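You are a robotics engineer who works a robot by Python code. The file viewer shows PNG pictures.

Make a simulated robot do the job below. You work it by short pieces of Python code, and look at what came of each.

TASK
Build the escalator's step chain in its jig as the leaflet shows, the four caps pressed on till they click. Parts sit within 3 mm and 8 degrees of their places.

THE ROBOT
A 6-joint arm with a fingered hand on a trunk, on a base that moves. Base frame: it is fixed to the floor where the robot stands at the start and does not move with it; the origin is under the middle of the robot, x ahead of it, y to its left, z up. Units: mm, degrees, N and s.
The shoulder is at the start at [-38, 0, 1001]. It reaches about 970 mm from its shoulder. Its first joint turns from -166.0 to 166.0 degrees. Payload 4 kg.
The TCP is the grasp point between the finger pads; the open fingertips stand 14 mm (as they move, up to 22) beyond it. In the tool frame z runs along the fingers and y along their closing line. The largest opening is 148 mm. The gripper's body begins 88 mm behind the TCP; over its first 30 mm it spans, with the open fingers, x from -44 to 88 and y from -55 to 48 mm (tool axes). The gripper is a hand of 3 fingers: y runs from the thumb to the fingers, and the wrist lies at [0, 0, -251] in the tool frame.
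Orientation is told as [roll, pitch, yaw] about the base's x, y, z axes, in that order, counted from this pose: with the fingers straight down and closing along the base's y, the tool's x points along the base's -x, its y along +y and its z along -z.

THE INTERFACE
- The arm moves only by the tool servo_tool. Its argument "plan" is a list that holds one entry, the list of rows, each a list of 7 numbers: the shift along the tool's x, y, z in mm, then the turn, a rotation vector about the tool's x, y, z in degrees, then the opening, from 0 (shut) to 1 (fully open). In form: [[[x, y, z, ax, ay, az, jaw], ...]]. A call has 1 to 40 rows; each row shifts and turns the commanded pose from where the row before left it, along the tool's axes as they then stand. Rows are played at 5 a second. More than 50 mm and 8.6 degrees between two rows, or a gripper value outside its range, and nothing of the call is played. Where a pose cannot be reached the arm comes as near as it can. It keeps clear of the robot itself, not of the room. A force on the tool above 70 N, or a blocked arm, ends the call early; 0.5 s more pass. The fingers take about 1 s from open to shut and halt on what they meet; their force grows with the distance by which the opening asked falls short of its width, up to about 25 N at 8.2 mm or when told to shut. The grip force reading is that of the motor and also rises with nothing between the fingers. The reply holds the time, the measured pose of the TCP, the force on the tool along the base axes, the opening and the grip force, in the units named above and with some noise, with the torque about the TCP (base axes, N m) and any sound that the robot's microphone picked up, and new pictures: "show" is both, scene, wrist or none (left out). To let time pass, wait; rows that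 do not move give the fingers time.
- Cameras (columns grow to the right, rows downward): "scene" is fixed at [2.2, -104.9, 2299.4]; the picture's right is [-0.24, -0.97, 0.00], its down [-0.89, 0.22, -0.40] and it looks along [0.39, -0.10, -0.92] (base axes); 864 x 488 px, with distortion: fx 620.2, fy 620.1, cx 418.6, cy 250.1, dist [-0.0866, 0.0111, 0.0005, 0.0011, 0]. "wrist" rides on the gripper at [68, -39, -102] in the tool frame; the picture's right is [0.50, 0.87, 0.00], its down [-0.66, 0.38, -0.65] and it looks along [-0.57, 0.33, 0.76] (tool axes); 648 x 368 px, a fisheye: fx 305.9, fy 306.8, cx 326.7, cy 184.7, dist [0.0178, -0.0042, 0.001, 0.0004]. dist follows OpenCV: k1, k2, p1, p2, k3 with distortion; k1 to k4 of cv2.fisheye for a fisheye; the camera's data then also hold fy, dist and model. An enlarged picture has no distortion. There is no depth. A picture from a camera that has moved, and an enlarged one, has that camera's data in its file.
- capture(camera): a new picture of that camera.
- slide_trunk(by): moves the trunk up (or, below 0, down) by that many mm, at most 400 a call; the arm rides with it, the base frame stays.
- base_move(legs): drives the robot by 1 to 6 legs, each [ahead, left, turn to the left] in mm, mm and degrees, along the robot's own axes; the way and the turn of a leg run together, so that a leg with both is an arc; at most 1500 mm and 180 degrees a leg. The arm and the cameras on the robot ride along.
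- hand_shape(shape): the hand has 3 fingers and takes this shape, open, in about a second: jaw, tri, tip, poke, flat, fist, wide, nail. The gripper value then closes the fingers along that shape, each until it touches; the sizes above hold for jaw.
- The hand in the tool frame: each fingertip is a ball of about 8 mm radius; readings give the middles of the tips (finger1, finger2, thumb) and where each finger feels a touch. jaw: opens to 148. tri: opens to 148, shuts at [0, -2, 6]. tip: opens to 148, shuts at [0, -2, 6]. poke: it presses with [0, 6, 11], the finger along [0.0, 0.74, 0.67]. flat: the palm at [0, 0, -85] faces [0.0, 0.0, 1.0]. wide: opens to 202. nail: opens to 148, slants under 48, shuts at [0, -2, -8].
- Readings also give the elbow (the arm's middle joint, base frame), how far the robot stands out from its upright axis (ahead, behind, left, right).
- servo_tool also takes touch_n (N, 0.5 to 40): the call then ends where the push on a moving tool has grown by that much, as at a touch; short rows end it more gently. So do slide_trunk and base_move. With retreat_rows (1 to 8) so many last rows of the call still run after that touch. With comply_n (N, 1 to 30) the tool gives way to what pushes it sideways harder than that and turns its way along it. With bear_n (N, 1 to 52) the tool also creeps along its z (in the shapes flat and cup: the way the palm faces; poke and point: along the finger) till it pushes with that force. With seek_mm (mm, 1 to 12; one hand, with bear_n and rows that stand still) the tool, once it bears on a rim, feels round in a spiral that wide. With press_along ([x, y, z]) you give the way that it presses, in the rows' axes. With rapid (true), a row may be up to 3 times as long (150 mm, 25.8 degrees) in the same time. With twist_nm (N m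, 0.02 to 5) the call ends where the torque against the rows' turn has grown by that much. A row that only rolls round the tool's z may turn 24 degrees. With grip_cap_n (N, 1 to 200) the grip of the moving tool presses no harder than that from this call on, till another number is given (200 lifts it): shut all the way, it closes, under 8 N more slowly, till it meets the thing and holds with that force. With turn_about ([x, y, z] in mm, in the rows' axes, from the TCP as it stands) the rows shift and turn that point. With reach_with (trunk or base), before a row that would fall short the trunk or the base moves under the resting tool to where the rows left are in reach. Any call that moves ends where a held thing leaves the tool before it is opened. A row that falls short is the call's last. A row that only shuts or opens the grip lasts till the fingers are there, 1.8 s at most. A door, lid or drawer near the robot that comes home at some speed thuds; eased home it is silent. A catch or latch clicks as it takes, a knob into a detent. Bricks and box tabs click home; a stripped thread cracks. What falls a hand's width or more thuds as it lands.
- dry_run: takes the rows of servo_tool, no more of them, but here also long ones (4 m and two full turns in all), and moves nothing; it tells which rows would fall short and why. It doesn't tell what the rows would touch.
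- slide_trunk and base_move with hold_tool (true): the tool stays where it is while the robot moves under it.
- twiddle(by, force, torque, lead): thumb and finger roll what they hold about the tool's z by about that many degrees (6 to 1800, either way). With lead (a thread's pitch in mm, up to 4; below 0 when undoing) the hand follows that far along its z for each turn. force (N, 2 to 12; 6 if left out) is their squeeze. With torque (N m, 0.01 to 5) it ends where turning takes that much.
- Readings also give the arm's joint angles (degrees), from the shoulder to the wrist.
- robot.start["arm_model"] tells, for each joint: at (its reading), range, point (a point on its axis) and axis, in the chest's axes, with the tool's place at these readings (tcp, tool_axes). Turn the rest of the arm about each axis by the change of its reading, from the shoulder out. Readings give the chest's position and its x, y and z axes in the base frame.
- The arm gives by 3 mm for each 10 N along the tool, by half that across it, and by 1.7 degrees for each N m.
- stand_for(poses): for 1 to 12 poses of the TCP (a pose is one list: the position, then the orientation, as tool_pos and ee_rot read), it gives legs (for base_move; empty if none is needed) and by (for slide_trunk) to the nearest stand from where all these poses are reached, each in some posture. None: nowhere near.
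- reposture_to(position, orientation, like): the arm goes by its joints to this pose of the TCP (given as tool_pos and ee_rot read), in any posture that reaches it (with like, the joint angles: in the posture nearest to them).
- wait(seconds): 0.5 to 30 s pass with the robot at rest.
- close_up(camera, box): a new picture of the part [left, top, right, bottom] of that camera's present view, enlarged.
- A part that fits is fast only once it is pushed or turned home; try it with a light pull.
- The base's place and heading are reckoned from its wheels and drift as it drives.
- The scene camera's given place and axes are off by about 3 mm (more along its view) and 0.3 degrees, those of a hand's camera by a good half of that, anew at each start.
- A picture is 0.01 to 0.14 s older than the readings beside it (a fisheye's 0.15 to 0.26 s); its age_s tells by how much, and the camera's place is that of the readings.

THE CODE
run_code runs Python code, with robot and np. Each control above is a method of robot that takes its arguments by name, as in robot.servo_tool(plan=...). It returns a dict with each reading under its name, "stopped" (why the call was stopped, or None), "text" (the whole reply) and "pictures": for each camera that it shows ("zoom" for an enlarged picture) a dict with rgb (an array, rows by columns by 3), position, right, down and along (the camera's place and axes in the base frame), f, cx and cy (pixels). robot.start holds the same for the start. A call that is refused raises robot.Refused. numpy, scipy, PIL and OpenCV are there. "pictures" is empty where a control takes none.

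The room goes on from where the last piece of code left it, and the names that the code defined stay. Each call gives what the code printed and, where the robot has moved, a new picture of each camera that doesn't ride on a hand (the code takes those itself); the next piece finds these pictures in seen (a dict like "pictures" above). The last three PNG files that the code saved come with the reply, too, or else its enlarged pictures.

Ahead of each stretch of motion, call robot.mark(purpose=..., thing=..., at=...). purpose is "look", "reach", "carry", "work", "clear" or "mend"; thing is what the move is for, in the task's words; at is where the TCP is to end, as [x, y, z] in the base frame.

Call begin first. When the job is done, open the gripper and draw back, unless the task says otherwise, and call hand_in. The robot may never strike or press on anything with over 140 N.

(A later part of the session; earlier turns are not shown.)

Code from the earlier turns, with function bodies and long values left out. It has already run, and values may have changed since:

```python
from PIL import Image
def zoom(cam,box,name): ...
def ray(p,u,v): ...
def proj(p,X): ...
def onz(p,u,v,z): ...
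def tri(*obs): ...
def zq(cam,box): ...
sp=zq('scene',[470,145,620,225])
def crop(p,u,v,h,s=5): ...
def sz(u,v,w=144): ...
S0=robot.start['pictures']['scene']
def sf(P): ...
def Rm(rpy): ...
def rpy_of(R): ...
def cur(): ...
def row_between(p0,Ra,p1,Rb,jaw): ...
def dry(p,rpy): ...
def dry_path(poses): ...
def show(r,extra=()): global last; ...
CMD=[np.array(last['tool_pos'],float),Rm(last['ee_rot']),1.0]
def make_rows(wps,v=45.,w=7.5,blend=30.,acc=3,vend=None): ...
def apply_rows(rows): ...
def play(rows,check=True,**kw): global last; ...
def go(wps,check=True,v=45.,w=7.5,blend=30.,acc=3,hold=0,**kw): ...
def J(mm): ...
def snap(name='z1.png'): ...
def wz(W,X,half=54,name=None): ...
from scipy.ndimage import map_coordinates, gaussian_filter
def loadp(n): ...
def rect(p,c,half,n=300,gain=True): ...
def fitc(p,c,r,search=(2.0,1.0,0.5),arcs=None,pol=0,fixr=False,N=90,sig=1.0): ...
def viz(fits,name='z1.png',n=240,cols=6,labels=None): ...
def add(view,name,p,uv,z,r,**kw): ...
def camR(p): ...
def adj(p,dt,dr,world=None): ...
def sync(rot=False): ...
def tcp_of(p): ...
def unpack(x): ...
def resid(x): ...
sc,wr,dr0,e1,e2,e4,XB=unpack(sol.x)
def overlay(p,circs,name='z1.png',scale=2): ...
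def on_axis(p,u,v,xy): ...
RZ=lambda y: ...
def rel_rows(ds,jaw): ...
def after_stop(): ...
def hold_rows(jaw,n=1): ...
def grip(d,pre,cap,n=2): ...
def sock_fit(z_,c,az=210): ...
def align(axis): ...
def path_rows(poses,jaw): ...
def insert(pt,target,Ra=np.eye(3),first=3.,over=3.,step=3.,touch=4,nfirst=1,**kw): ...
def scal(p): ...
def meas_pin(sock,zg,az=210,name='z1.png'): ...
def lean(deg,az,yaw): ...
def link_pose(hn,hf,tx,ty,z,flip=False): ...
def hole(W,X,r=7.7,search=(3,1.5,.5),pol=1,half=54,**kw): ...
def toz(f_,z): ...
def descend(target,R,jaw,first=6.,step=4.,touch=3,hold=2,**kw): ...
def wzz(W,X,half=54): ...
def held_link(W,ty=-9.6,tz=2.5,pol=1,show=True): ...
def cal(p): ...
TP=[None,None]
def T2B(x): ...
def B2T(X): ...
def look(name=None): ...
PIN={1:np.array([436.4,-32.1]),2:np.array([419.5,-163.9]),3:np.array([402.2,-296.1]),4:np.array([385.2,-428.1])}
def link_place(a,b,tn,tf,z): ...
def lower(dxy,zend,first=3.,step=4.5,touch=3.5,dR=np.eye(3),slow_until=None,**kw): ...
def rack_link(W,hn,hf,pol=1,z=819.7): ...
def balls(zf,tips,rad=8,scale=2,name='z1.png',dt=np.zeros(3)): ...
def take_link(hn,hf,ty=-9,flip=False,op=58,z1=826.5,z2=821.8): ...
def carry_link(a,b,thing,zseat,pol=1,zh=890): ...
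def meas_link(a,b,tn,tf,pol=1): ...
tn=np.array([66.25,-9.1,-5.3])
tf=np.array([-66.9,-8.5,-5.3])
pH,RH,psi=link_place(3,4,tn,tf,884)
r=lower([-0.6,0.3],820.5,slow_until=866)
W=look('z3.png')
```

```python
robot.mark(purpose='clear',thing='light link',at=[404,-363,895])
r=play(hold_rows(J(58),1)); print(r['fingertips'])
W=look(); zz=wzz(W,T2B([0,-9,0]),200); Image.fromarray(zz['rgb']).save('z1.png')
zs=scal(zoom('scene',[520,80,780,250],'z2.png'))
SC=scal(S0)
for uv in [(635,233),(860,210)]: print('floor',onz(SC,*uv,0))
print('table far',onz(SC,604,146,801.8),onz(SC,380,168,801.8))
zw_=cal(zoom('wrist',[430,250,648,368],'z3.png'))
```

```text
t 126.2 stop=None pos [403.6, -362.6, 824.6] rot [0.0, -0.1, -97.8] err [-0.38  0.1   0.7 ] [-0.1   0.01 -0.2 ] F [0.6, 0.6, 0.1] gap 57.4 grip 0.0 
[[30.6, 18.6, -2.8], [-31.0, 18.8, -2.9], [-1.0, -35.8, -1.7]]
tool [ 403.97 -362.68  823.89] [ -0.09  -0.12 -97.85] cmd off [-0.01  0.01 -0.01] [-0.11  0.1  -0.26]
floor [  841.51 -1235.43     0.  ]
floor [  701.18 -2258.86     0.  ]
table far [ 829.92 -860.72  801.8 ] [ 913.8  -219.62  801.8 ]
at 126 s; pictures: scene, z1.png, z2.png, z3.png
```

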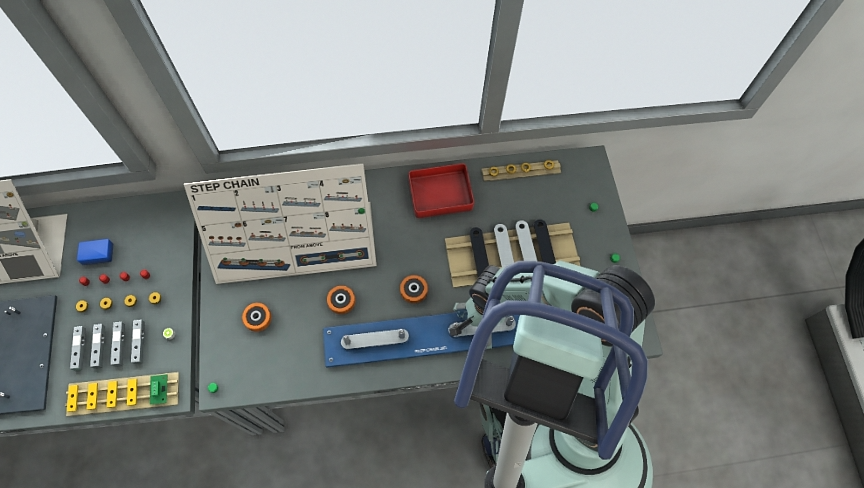

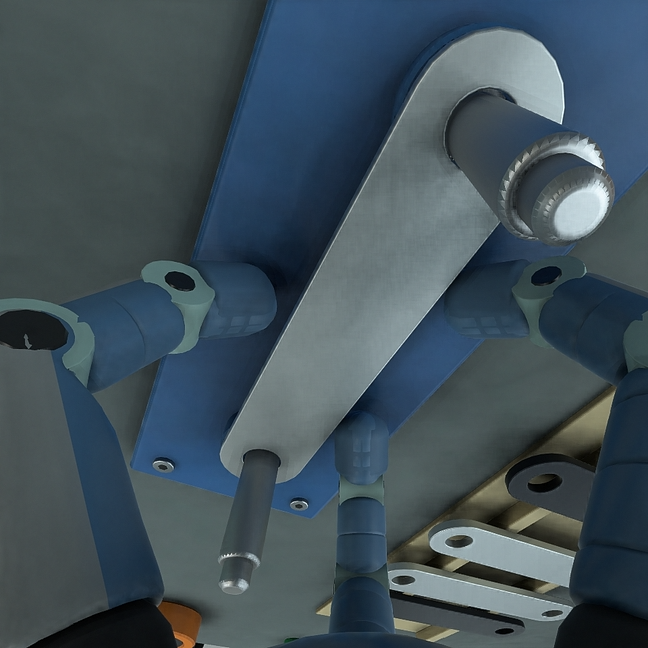

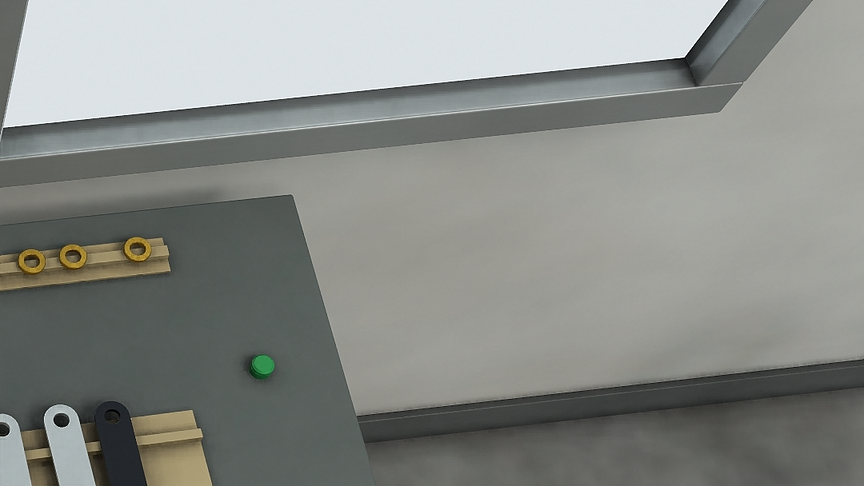

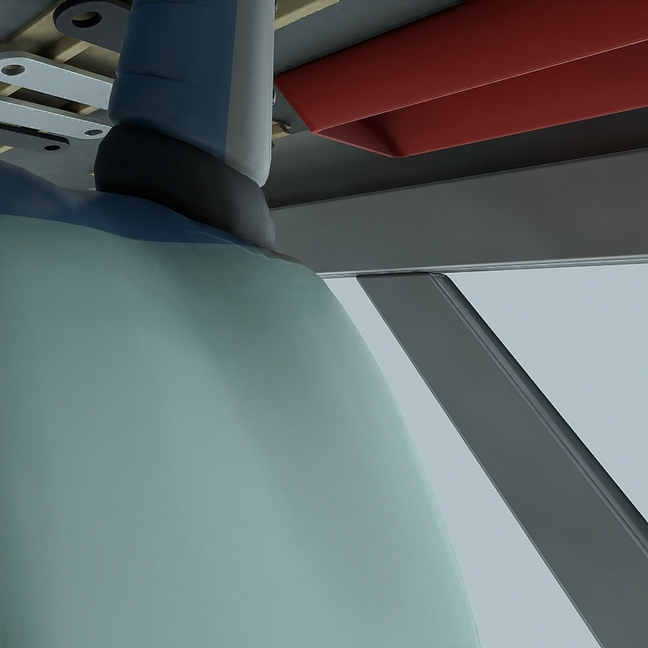

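```python
zm=scal(zq('scene',[455,110,527,150])); Image.fromarray(zm['rgb']).save('z1.png')
print(tri((zw_,357,277),(SC,499,131.5)),tri((zw_,432,273),(SC,481,133)))
SP=scal(sp); off=XB['w1']-onz(SP,136.5,166.5,818.53)
WSH={k:onz(SP,*uv,818.53)+off for k,uv in {1:(136.5,166.5),2:(235,152),3:(320,142.3),4:(453,127.3)}.items()}; print(WSH)
for k in WSH:
    rows=make_rows([([*CMD[0][:2],895],RZ(-97),J(40)),([WSH[k][0]-40,WSH[k][1],865],RZ(-97),J(40)),([*WSH[k][:2],835],RZ(-97),J(40)),([*WSH[k][:2],812],RZ(-97),J(40))])
    print(k,robot.dry_run(plan=[rows])['text'].split('\n')[0])
```

```text
(array([ 886.56, -546.98,  903.13]), [1.7, 1.7]) (array([ 893.53, -498.5 ,  902.93]), [1.5, 1.5])
{1: array([ 817.91, -523.76,  818.53]), 2: array([ 813.99, -572.72,  818.53]), 3: array([ 809.07, -614.63,  818.53]), 4: array([ 801.26, -680.37,  818.53])}
1 every row is in reach
2 every row is in reach
3 every row is in reach
4 every row is in reach
at 126 s; pictures: scene, z1.png
```

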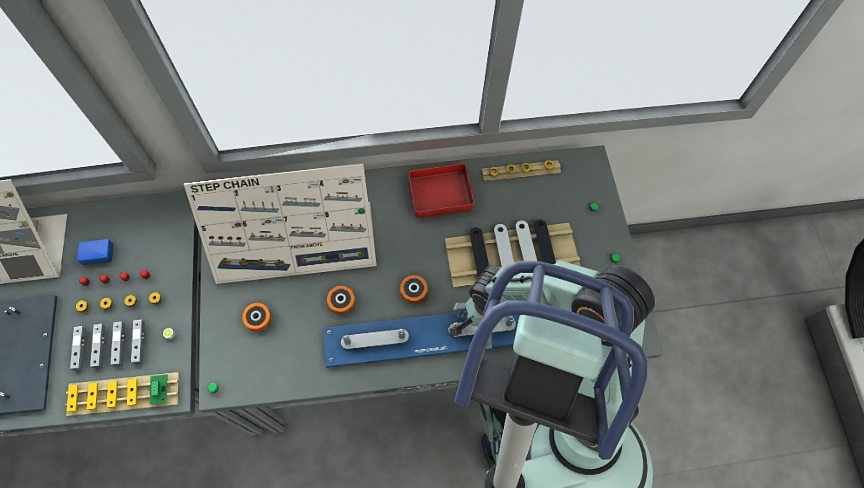

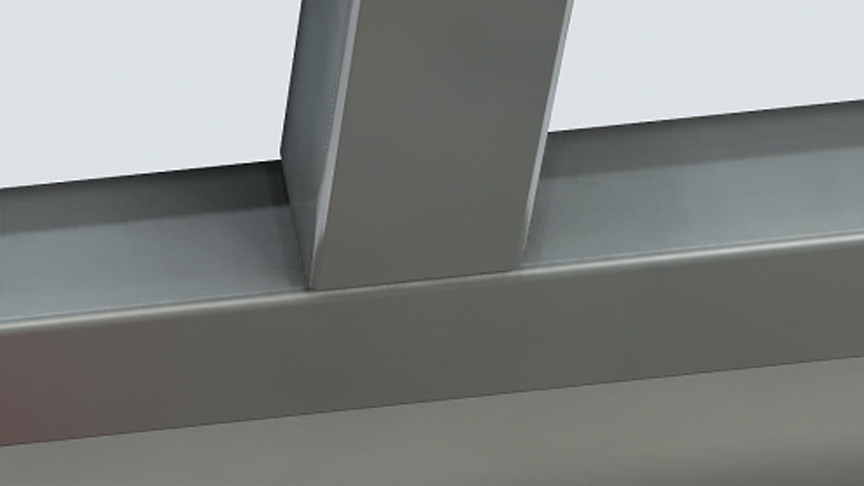

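```python
RW=RZ(-97)
robot.mark(purpose='reach',thing='washer',at=[*WSH[4][:2],814])
r=go([([*CMD[0][:2],897],RW,J(52)),([560,-480,893],RW,J(38)),([*WSH[4][:2],862],RW,J(38)),([*WSH[4][:2],832],RW,J(38))],hold=2,blend=22)
print(r['fingertips'],r['joint angles'])
W=look('z3.png')
def washer_fit(W,X,arcs=None,name='z1.png',half=54):
    z_=wzz(W,X,half)
    fo=fitc(z_,X,13.0,search=(3,1.5,.7,.4),arcs=arcs); fi=fitc(z_,fo['c'],8.2,search=(1,.5,.3))
    for f_ in (fo,fi): print(f_['c'],B2T(f_['c']),round(2*f_['r'],2),round(f_['inl'],2))
    overlay(z_,[(fo['c'],fo['r']),(fi['c'],fi['r'],(0,255,0))],name,1.5); return z_,fo,fi
z_,fo,fi=washer_fit(W,WSH[4])
```

```text
t 129.9 stop=None pos [800.0, -682.5, 832.9] rot [0.0, -0.1, -97.4] err [-1.26 -2.13  0.9 ] [-0.1   0.01 -0.4 ] F [0.4, -0.1, 0.2] gap 39.4 grip 0.0 
[[23.4, 14.0, -8.2], [-23.8, 14.0, -7.6], [0.2, -27.6, -9.3]] [13.9, 58.2, 0.0, 29.5, 2.7, 81.4, -7.0]
tool [ 799.21 -683.71  832.62] [ -0.1    0.   -97.36] cmd off [-2.05 -3.34  0.62] [ 0.02  0.1  -0.36]
[ 800.58 -680.02  818.53] [ 3.83  0.92 14.08] 26.4 0.99
[ 800.58 -679.99  818.53] [ 3.86  0.91 14.08] 16.44 0.99
at 130 s; pictures: scene, z3.png, z1.png
```

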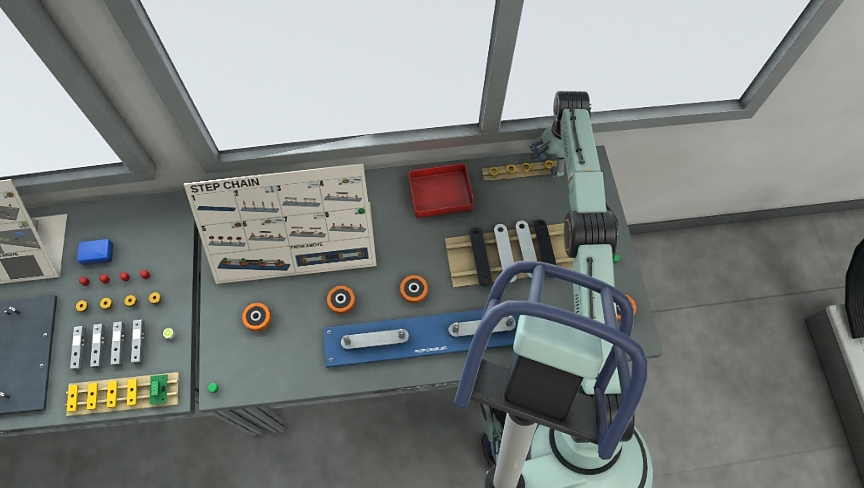

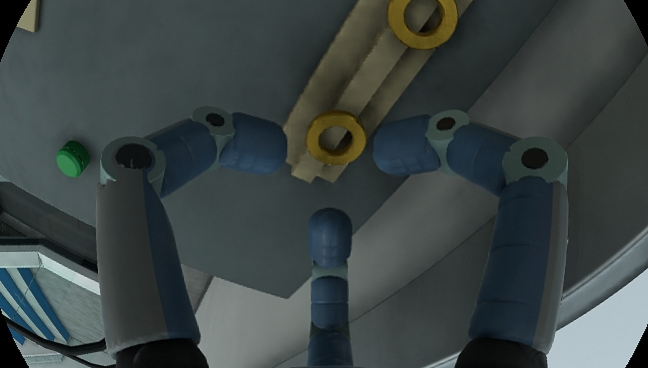

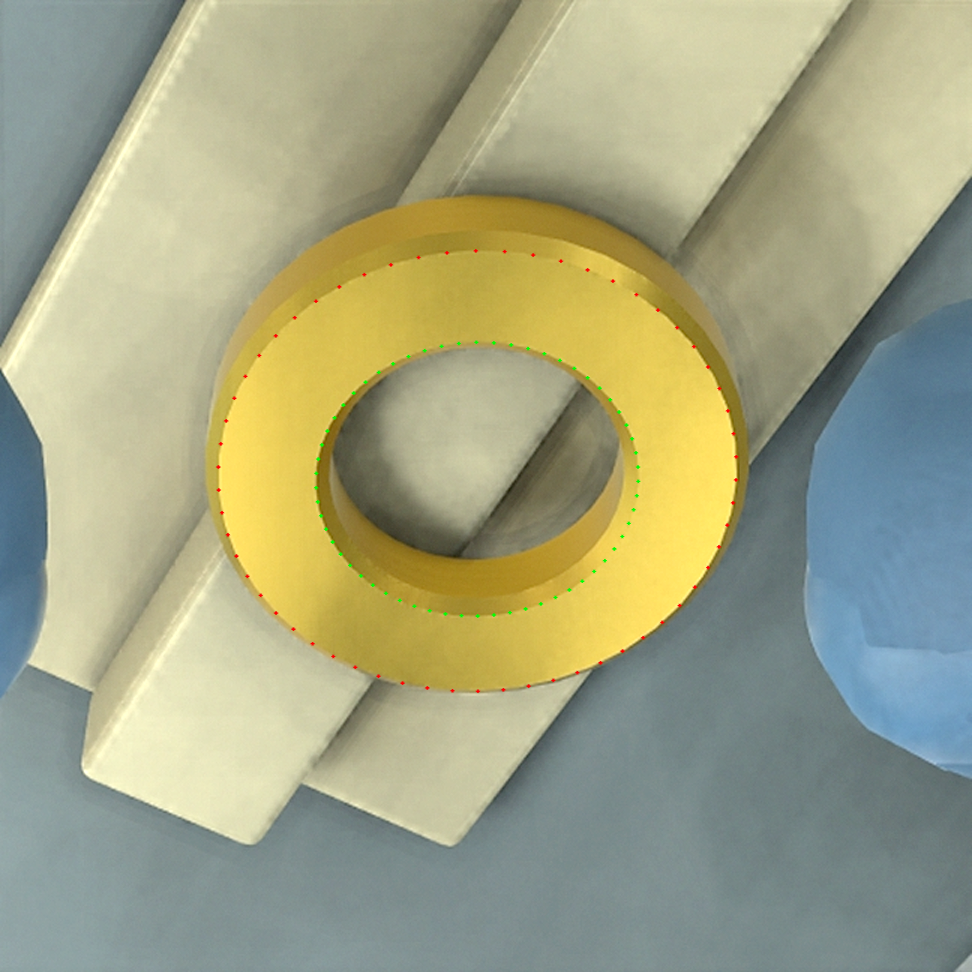

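```python
def down_to(xy,z,jaw,first=5,step=4.5,touch=5,hold=2,R=None):
    R=CMD[1] if R is None else R
    drop=CMD[0][2]-z; n=max(1,int(np.ceil((drop-first)/step)))
    poses=[(np.r_[xy[:2],z+(drop-first)*(1-i/n)],R) for i in range(n+1)]
    r=play(path_rows(poses,jaw)+hold_rows(jaw,hold),touch_n=touch)
    if r['stopped']: after_stop()
    print(r['fingertips'],r.get('touch')); return r
r=down_to(fo['c'],813.8,J(38))
W=look('z3.png'); z_,fo,fi=washer_fit(W,fo['c'])
```

```text
t 131.5 stop=None pos [800.9, -677.9, 814.0] rot [0.0, -0.1, -97.4] err [0.32 2.12 0.2 ] [-0.1   0.01 -0.4 ] F [-0.6, 0.0, -0.4] gap 39.4 grip 0.0 
[[23.4, 14.0, -8.2], [-23.8, 14.0, -7.6], [0.2, -27.6, -9.3]] None
tool [ 802.3  -678.51  814.  ] [ -0.02  -0.09 -97.38] cmd off [1.72 1.51 0.2 ] [-0.09  0.03 -0.38]
[ 802.39 -679.46  818.53] [-0.94  0.21 -4.53] 26.31 1.0
[ 802.39 -679.46  818.53] [-0.95  0.21 -4.53] 16.39 0.98
at 132 s; pictures: scene, z3.png, z1.png
```

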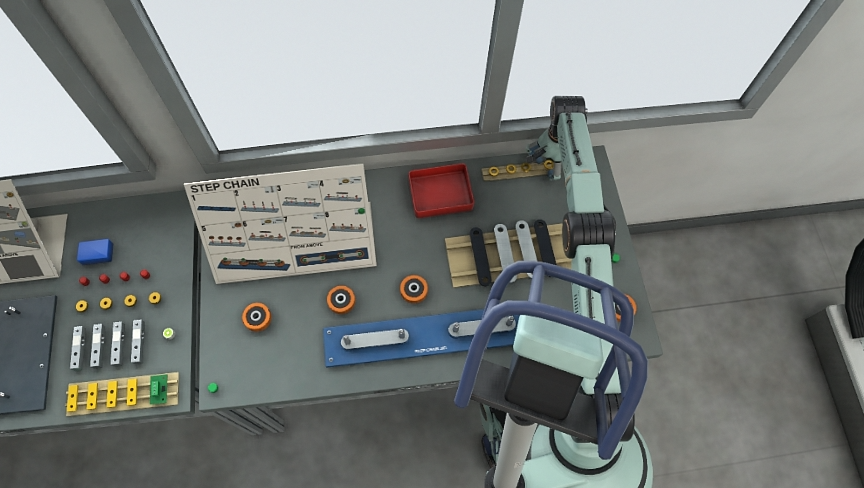

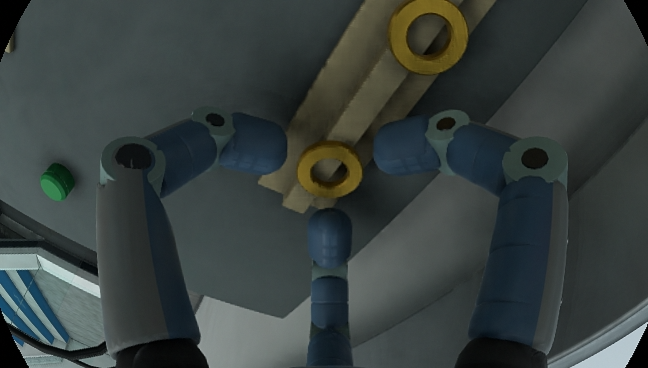

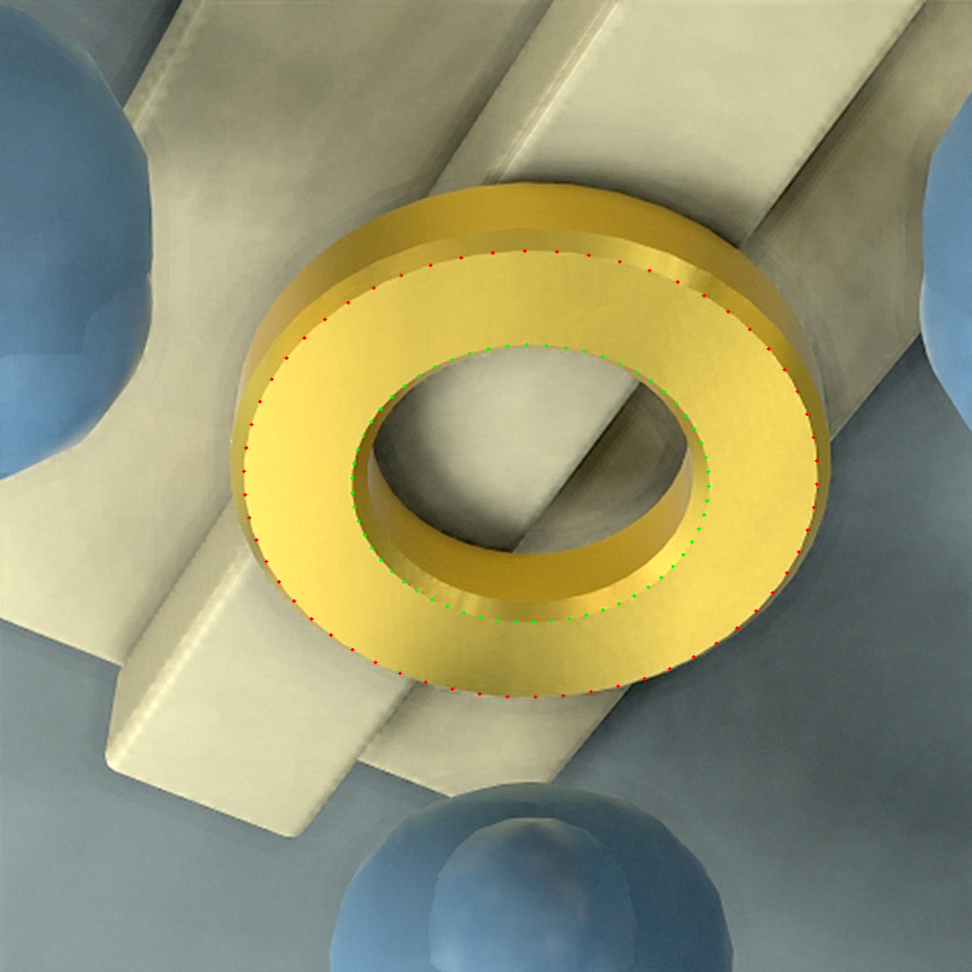

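```python
d=TP[1]@np.array([-1.2,0.4,1.3])
r=play(rel_rows([d],J(33))+hold_rows(0,3),grip_cap_n=5); print(r['fingertips'],r.get('touch'),r.get('mean force'))
W=look('z3.png'); z_,fo,fi=washer_fit(W,T2B([0,0,-5]))
```

```text
t 133.2 stop=None pos [801.7, -677.5, 814.8] rot [0.0, -0.1, -97.4] err [-0.85  2.25  2.1 ] [-0.1   0.01 -0.4 ] F [-0.2, -0.4, -0.1] gap 22.5 grip 4.7 
[[15.2, 9.4, -7.9], [-15.6, 8.8, -7.9], [-0.4, -20.4, -9.6]] [[12.4, 3.4, -1.3], [-13.6, 3.7, -2.2], [0.6, -15.3, -2.2]] [0.34, 0.51, 0.85]
tool [ 802.83 -680.04  813.13] [ -0.06  -0.05 -97.4 ] cmd off [ 0.28 -0.29  0.43] [-0.05  0.06 -0.4 ]
[ 801.36 -680.17  818.13] [-0.32 -1.44 -5.  ] 26.53 0.83
[ 801.35 -680.17  818.13] [-0.32 -1.45 -5.  ] 16.52 1.0
at 133 s; pictures: scene, z3.png, z1.png
```

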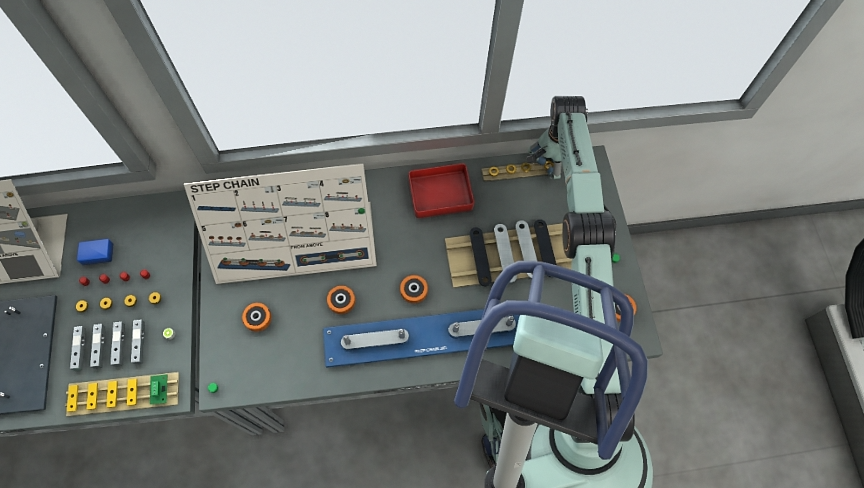

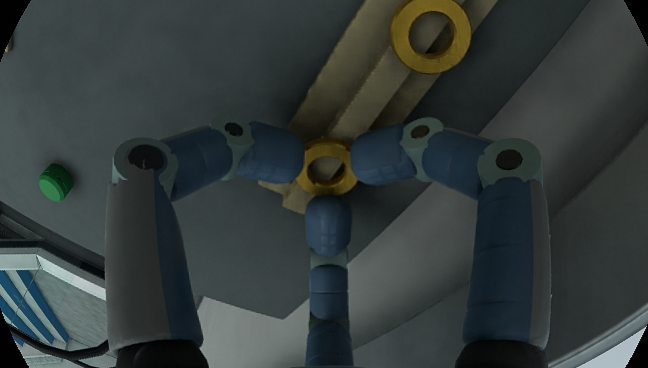

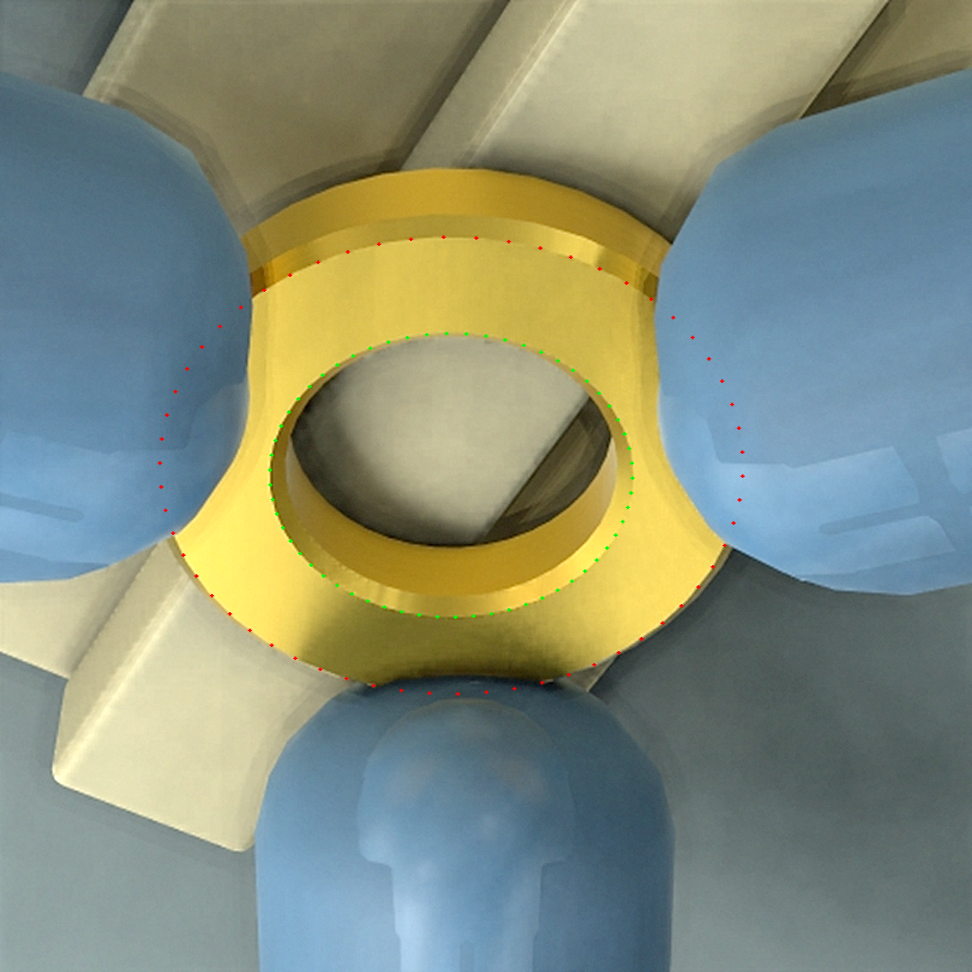

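```python
PIN[3]=np.array([403.4,-296.5]); PIN[4]=np.array([386.3,-428.6]); PIN[1]=np.array([437.7,-33.2]); PIN[2]=np.array([420.6,-165.0])
def carry_washer(k,tw,zseat,zh=902):
    tgt=np.r_[PIN[k],zh]-RW@np.r_[tw[:2],0]
    robot.mark(purpose='carry',thing='washer',at=[*tgt[:2],zseat])
    p0=CMD[0]; u=(tgt-p0); u[2]=0; u/=np.linalg.norm(u)
    r=go([(p0+[0,0,22],RW,0),(np.r_[(p0+u*130)[:2],zh+6],RW,0),(tgt+[0,0,8]-u*30,RW,0),(tgt,RW,0)],hold=2,v=42,blend=25,acc=3)
    print(r['fingertips'],r.get('touch'))
def meas_over_pin(k,tw,rin=8.27,ztop=877.4):
    W=look('z3.png'); z_=wzz(W,(T2B(tw)+np.r_[PIN[k],ztop])/2,62)
    fi=fitc(z_,T2B(tw),rin,search=(2,1,.5,.3)); 
    pt=fitc(z_,[*fi['c'][:2],ztop],3.1,search=(3,2,1,.5),pol=-1)
    for f_ in (fi,pt): print(f_['c'],B2T(f_['c']),round(2*f_['r'],2),round(f_['inl'],2))
    c=pt['c']; overlay(z_,[(fi['c'],fi['r']),(c,pt['r'],(0,255,0)),(c-[0,0,1.9],4.7,(0,255,255)),(c-[0,0,10.2],7,(0,255,255))],'z1.png',1.5)
    print('offset',pt['c']-fi['c']); return z_,fi,pt
tw=B2T(fi['c']); carry_washer(4,tw,828)
z_,fi,pt=meas_over_pin(4,tw)
```

```text
t 136.7 stop=None pos [387.5, -425.8, 900.6] rot [0.0, -0.1, -97.4] err [-0.28  2.66 -1.4 ] [-0.1   0.01 -0.4 ] F [0.2, -0.2, -0.9] gap 22.6 grip 4.8 
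[[15.7, 8.3, -8.2], [-16.3, 9.3, -9.1], [-0.4, -20.4, -9.6]] [[12.9, 4.1, -1.6], [-14.6, 2.5, -1.0], [0.4, -15.1, -2.5]]
tool [ 386.58 -426.42  900.16] [  0.04  -0.03 -97.41] cmd off [-1.2   2.03 -1.84] [-0.03 -0.04 -0.41]
[ 384.86 -426.16  905.16] [ 0.04 -1.73 -5.  ] 16.43 0.98
[ 385.16 -423.98  877.4 ] [ 2.25 -1.74 22.76] 5.14 0.58
offset [  0.3    2.18 -27.76]
at 137 s; pictures: scene, z3.png, z1.png
```

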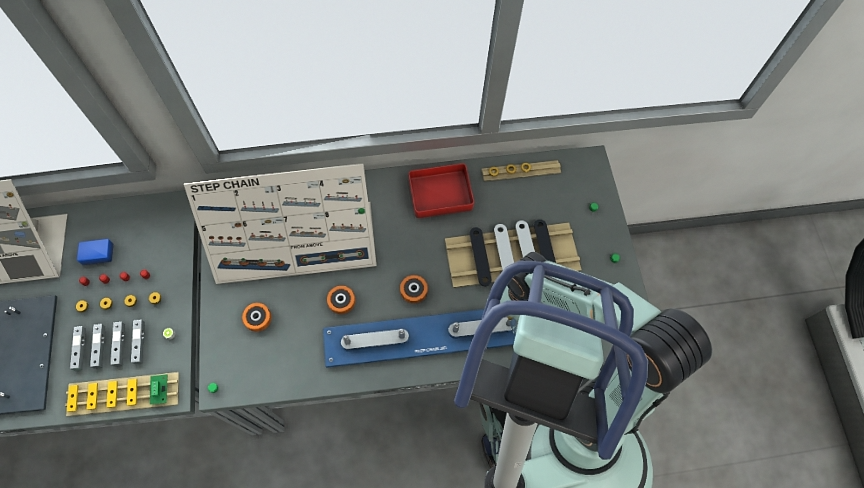

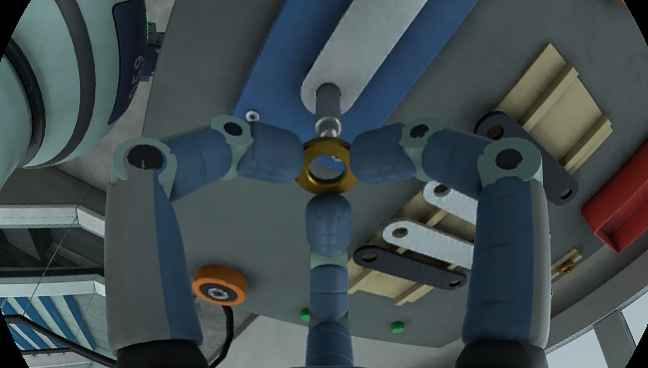

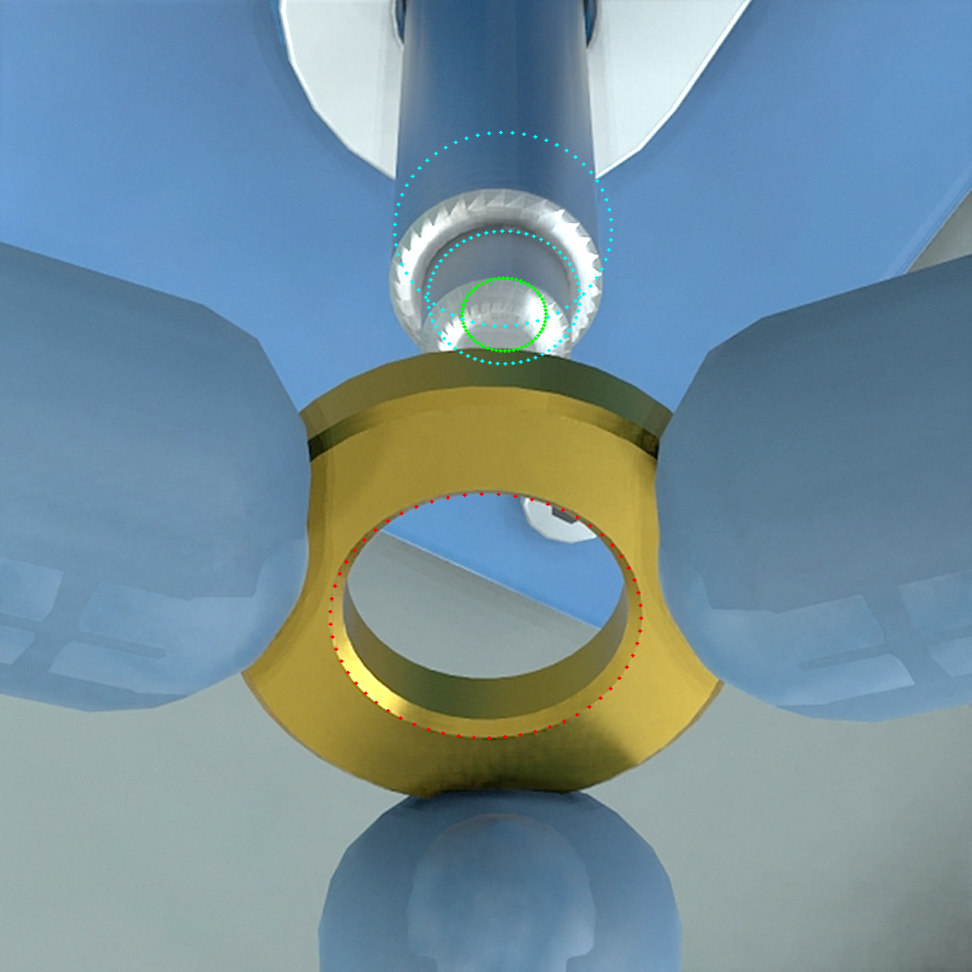

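```python
def shoulder_fit(z_,xy,az=113):
    best=None
    for dx in (-2,0,2):
        for dy in (-2,0,2):
            f_=fitc(z_,[xy[0]+dx,xy[1]+dy,868.57],6.77,search=(1.5,.8,.4),arcs=[(az-100,az+100)],pol=-1,fixr=True,sig=2)
            th=np.radians(np.arange(az-100,az+100,5)); U=np.stack([np.cos(th),np.sin(th),0*th],1); g=gaussian_filter(z_['rgb'].astype(float).mean(2),1.5)
            S_=lambda r_:map_coordinates(g,proj(z_,f_['c']+U*r_).T[::-1],order=1).mean()
            f_['score']=S_(6.2)-S_(7.4)
            if best is None or f_['score']>best['score']: best=f_
    return best
def meas_over_pin(k,tw,rin=8.27,az=113,W=None,z_=None):
    if z_ is None:
        W=look('z3.png'); z_=wzz(W,(T2B(tw)+np.r_[PIN[k],872])/2,62)
    fi=fitc(z_,T2B(tw),rin,search=(2,1,.5,.3))
    hc=z_['position'][2]-fi['c'][2]; cz=toz(fi,z_['position'][2]-hc*rin/fi['r'])
    sh=shoulder_fit(z_,PIN[k],az)
    for f_ in (fi,sh): print(f_['c'],B2T(f_['c']),round(2*f_['r'],2),round(f_['inl'],2))
    print('washer by size',cz,B2T(cz))
    c=sh['c']; overlay(z_,[(fi['c'],fi['r']),(c,6.77,(0,255,0)),(c+[0,0,8.83],3.1,(0,255,255)),(c+[0,0,6.9],4.7,(0,255,255))],'z1.png',1.5)
    print('offset',sh['c']-cz); return z_,cz,sh
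z_,cz,sh=meas_over_pin(4,tw,z_=z_)
```

```text
[ 384.86 -426.16  905.16] [ 0.04 -1.73 -5.  ] 16.43 0.98
[ 386.32 -427.27  868.57] [-0.86 -0.17 31.59] 13.54 0.7
washer by size [ 385.06 -426.66  904.51] [-0.43 -1.47 -4.35]
offset [  1.26  -0.61 -35.94]
at 137 s; pictures: z1.png
```

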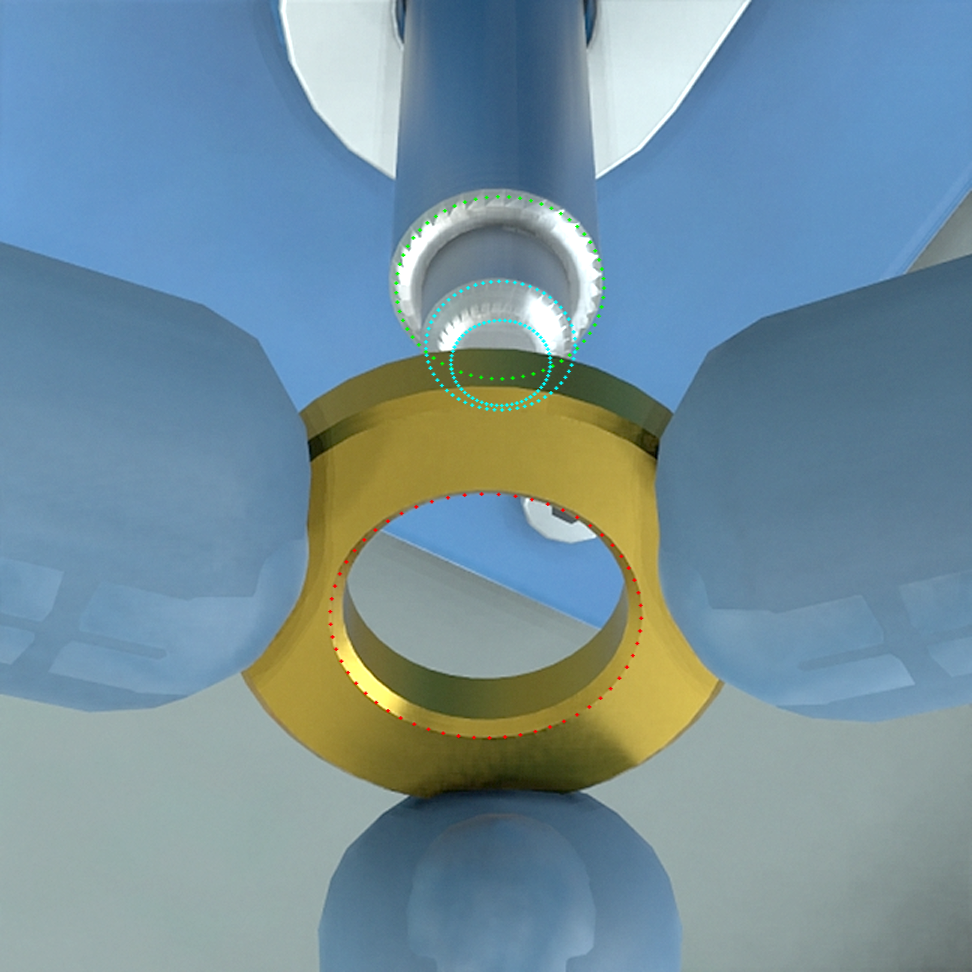

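```python
r=lower([1.15,-0.6],826,first=5,step=5,touch=2.5)
W=look('z3.png'); zz=wzz(W,T2B([0,0,-15]),110); Image.fromarray(zz['rgb']).save('z1.png')
```

```text
t 140.6 stop=stopped in row 16: the force on the tool changed by as much as was asked; the commanded pose now lies on the row's line, as far along as the tool got pos [388.8, -427.6, 829.6] rot [0.0, -0.1, -97.4] err [ 1.07 -0.58  3.6 ] [-0.1   0.01 -0.4 ] F [-0.8, 0.1, 0.3] gap 22.3 grip 5.0 
[[14.9, 7.6, -8.3], [-16.8, 7.9, -7.9], [0.0, -20.7, -8.4]] [[12.1, 3.6, -1.2], [-12.6, 3.1, -1.6], [1.3, -15.0, -1.2]]
tool [ 387.58 -427.57  828.35] [ -0.06  -0.   -97.43] cmd off [-0.15 -0.54 -1.25] [ 0.01  0.06 -0.43]
at 141 s; pictures: scene, z3.png, z1.png
```

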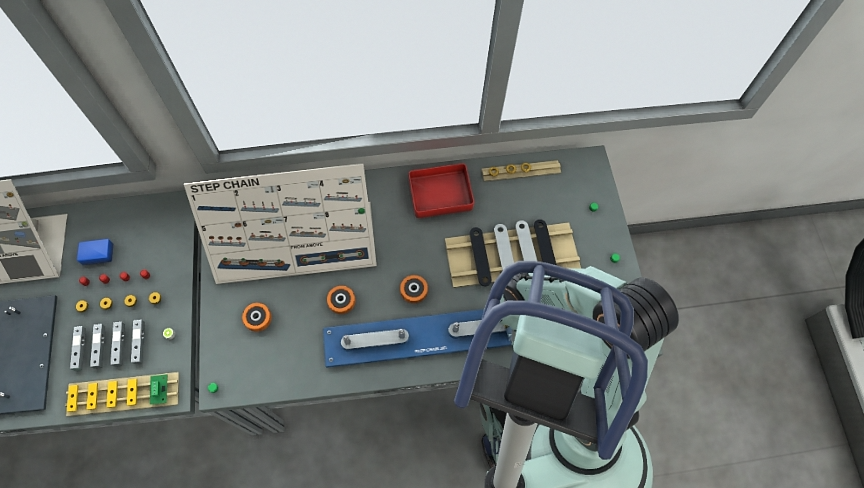

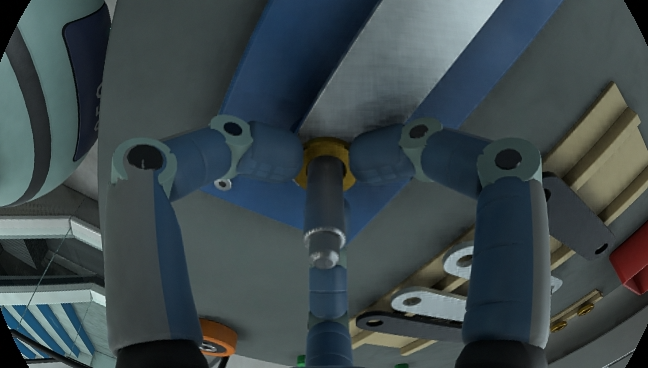

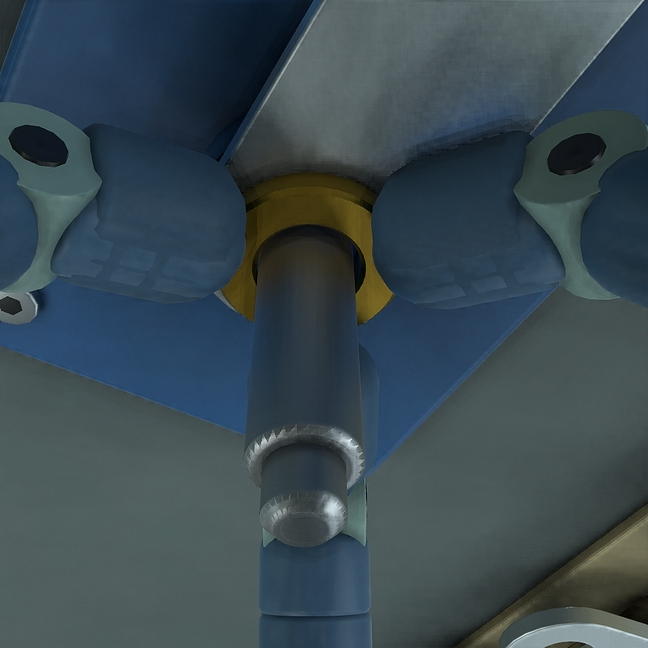

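```python
def reach_washer(k,zc=897):
    robot.mark(purpose='reach',thing='washer',at=[*WSH[k][:2],813])
    p0=CMD[0]; t=WSH[k]; u=t-p0; u[2]=0; u/=np.linalg.norm(u)
    r=go([([*p0[:2],zc],RW,J(40)),(np.r_[(p0+u*120)[:2],zc],RW,J(40)),([*t[:2],858],RW,J(40)),([*t[:2],816],RW,J(40))],hold=2,blend=22,acc=4)
    print(r['fingertips'],r.get('touch'))
    W=look('z3.png'); z_,fo,fi=washer_fit(W,t)
    hc=z_['position'][2]-fo['c'][2]; cz=toz(fo,z_['position'][2]-hc*13.28/fo['r']); print('by size',cz,B2T(cz)); return cz
robot.mark(purpose='clear',thing='washer',at=[387,-428,897])
r=play(hold_rows(J(40),1))
cz=reach_washer(1)
```

```text
t 141.6 stop=None pos [388.8, -427.6, 829.4] rot [0.0, -0.1, -97.4] err [ 1.22 -0.03  1.05] [-0.1   0.01 -0.4 ] F [0.4, -1.0, -0.5] gap 44.6 grip 0.0 
t 145.2 stop=None pos [817.6, -524.1, 818.5] rot [0.0, -0.1, -97.4] err [-0.31 -0.34  2.5 ] [-0.1   0.01 -0.4 ] F [0.0, -1.3, 0.2] gap 39.2 grip 0.1 
[[23.6, 14.3, -8.4], [-23.9, 14.3, -8.3], [-0.2, -27.8, -8.2]] None
tool [ 817.63 -524.87  816.47] [ -0.01  -0.07 -97.37] cmd off [-0.28 -1.11  0.47] [-0.07  0.02 -0.37]
[ 818.04 -523.66  818.53] [ 1.24  0.25 -2.06] 26.48 1.0
[ 818.04 -523.67  818.53] [ 1.23  0.25 -2.06] 16.49 0.99
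by size [ 818.13 -523.89  818.22] [ 1.03  0.37 -1.75]
at 145 s; pictures: scene, z3.png, z1.png
```

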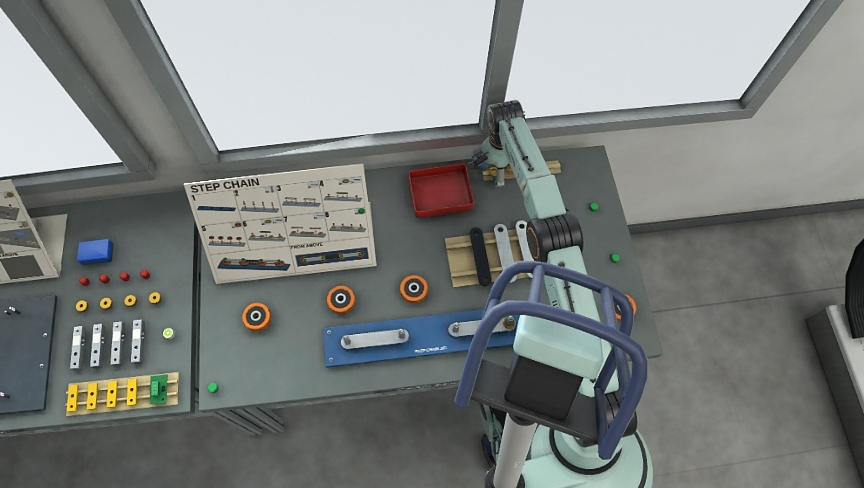

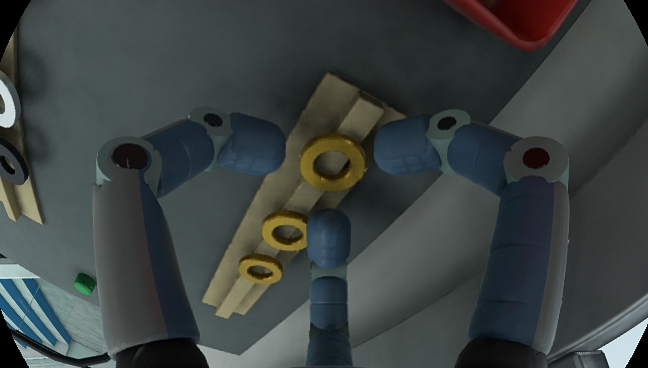

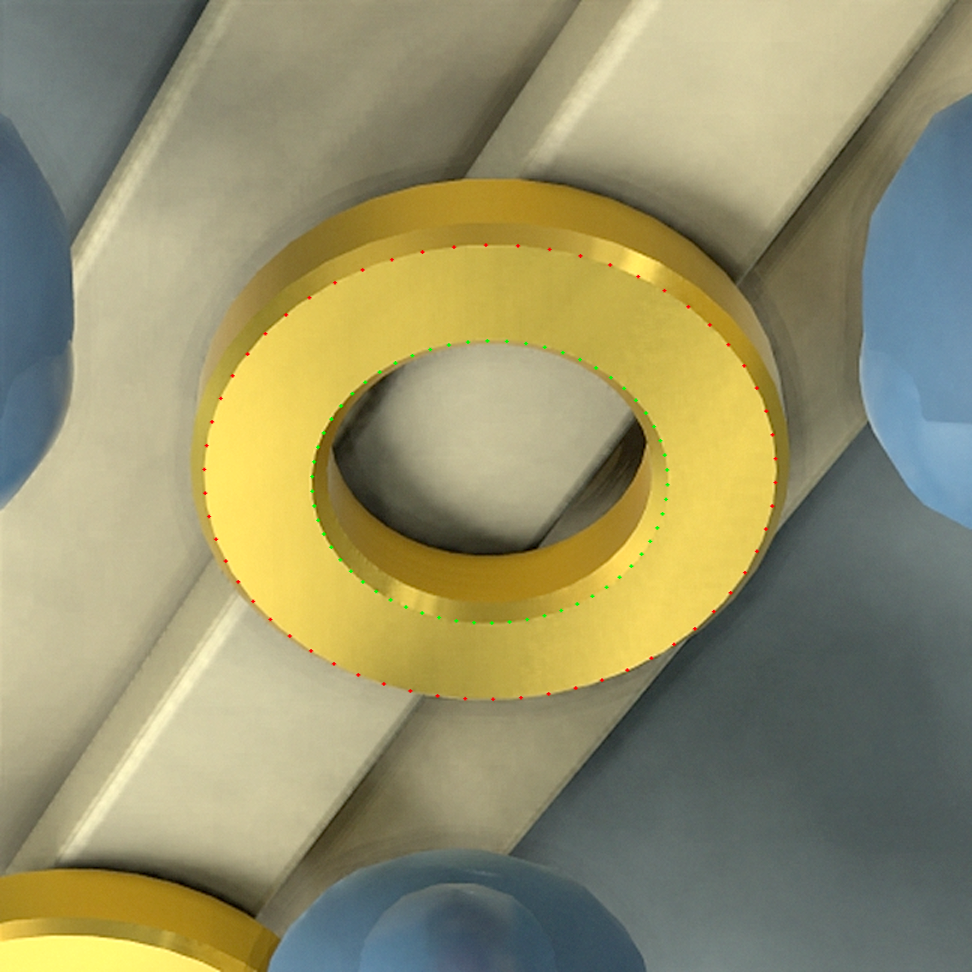

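```python
def grip_washer(cz):
    d=TP[1]@(B2T(cz)-np.array([-0.3,-0.6,-5.3]))
    r=play(rel_rows([d],J(36))+hold_rows(J(33),1)+hold_rows(0,3),grip_cap_n=5); print(r['fingertips'],r.get('touch'),r.get('mean force'))
    W=look(); z_,fo,fi=washer_fit(W,T2B([0,-.5,-5]),name='z2.png')
    hc=z_['position'][2]-fi['c'][2]; cz=toz(fi,z_['position'][2]-hc*8.27/fi['r']); tw=B2T(cz); print('held',tw)
    assert r.get('touch') and all(t is not None for t in r['touch']) and -7.5<tw[2]<-3.2
    return tw
tw=grip_washer(cz); carry_washer(1,tw,828,zh=904)
z_,cz,sh=meas_over_pin(1,tw)
```

```text
t 147.5 stop=None pos [819.9, -523.3, 814.0] rot [0.0, -0.1, -97.4] err [1.14 0.37 1.08] [-0.1   0.01 -0.4 ] F [-0.7, -0.4, 0.7] gap 21.8 grip 3.2 
[[16.0, 9.2, -8.3], [-15.7, 9.0, -7.4], [0.5, -19.0, -8.0]] [[10.8, 9.0, -1.4], [-12.0, 7.0, -0.9], [-2.3, -14.5, -0.8]] [0.21, 0.09, 0.33]
tool [ 819.15 -524.4   814.6 ] [  0.05   0.03 -97.38] cmd off [ 0.39 -0.73  1.68] [ 0.02 -0.06 -0.38]
[ 817.8 -523.5  819.6] [ 0.73 -1.45 -5.  ] 26.34 0.91
[ 817.81 -523.51  819.6 ] [ 0.71 -1.44 -5.  ] 16.43 0.97
held [ 0.25 -1.19 -4.33]
t 151.7 stop=None pos [441.4, -32.6, 904.0] rot [0.0, -0.1, -97.4] err [2.55 0.99 0.  ] [-0.1   0.01 -0.4 ] F [0.7, 0.0, -0.7] gap 21.3 grip 3.3 
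[[16.0, 9.2, -8.3], [-15.7, 9.0, -7.4], [0.5, -19.0, -8.0]] [[13.0, 6.6, -1.4], [-11.1, 7.3, -0.9], [-2.4, -14.6, -1.4]]
tool [441.05 -32.37 903.47] [  0.01  -0.07 -97.38] cmd off [ 2.2   1.22 -0.53] [-0.07  0.   -0.38]
[439.54 -31.08 907.81] [ 1.08 -1.66 -4.34] 15.01 1.0
[437.81 -32.35 868.57] [-0.36 -3.22 34.91] 13.54 0.8
washer by size [442.54 -38.17 897.93] [-5.56  2.22  5.55]
offset [ -4.73   5.82 -29.36]
at 152 s; pictures: scene, z2.png, z3.png, z1.png
```

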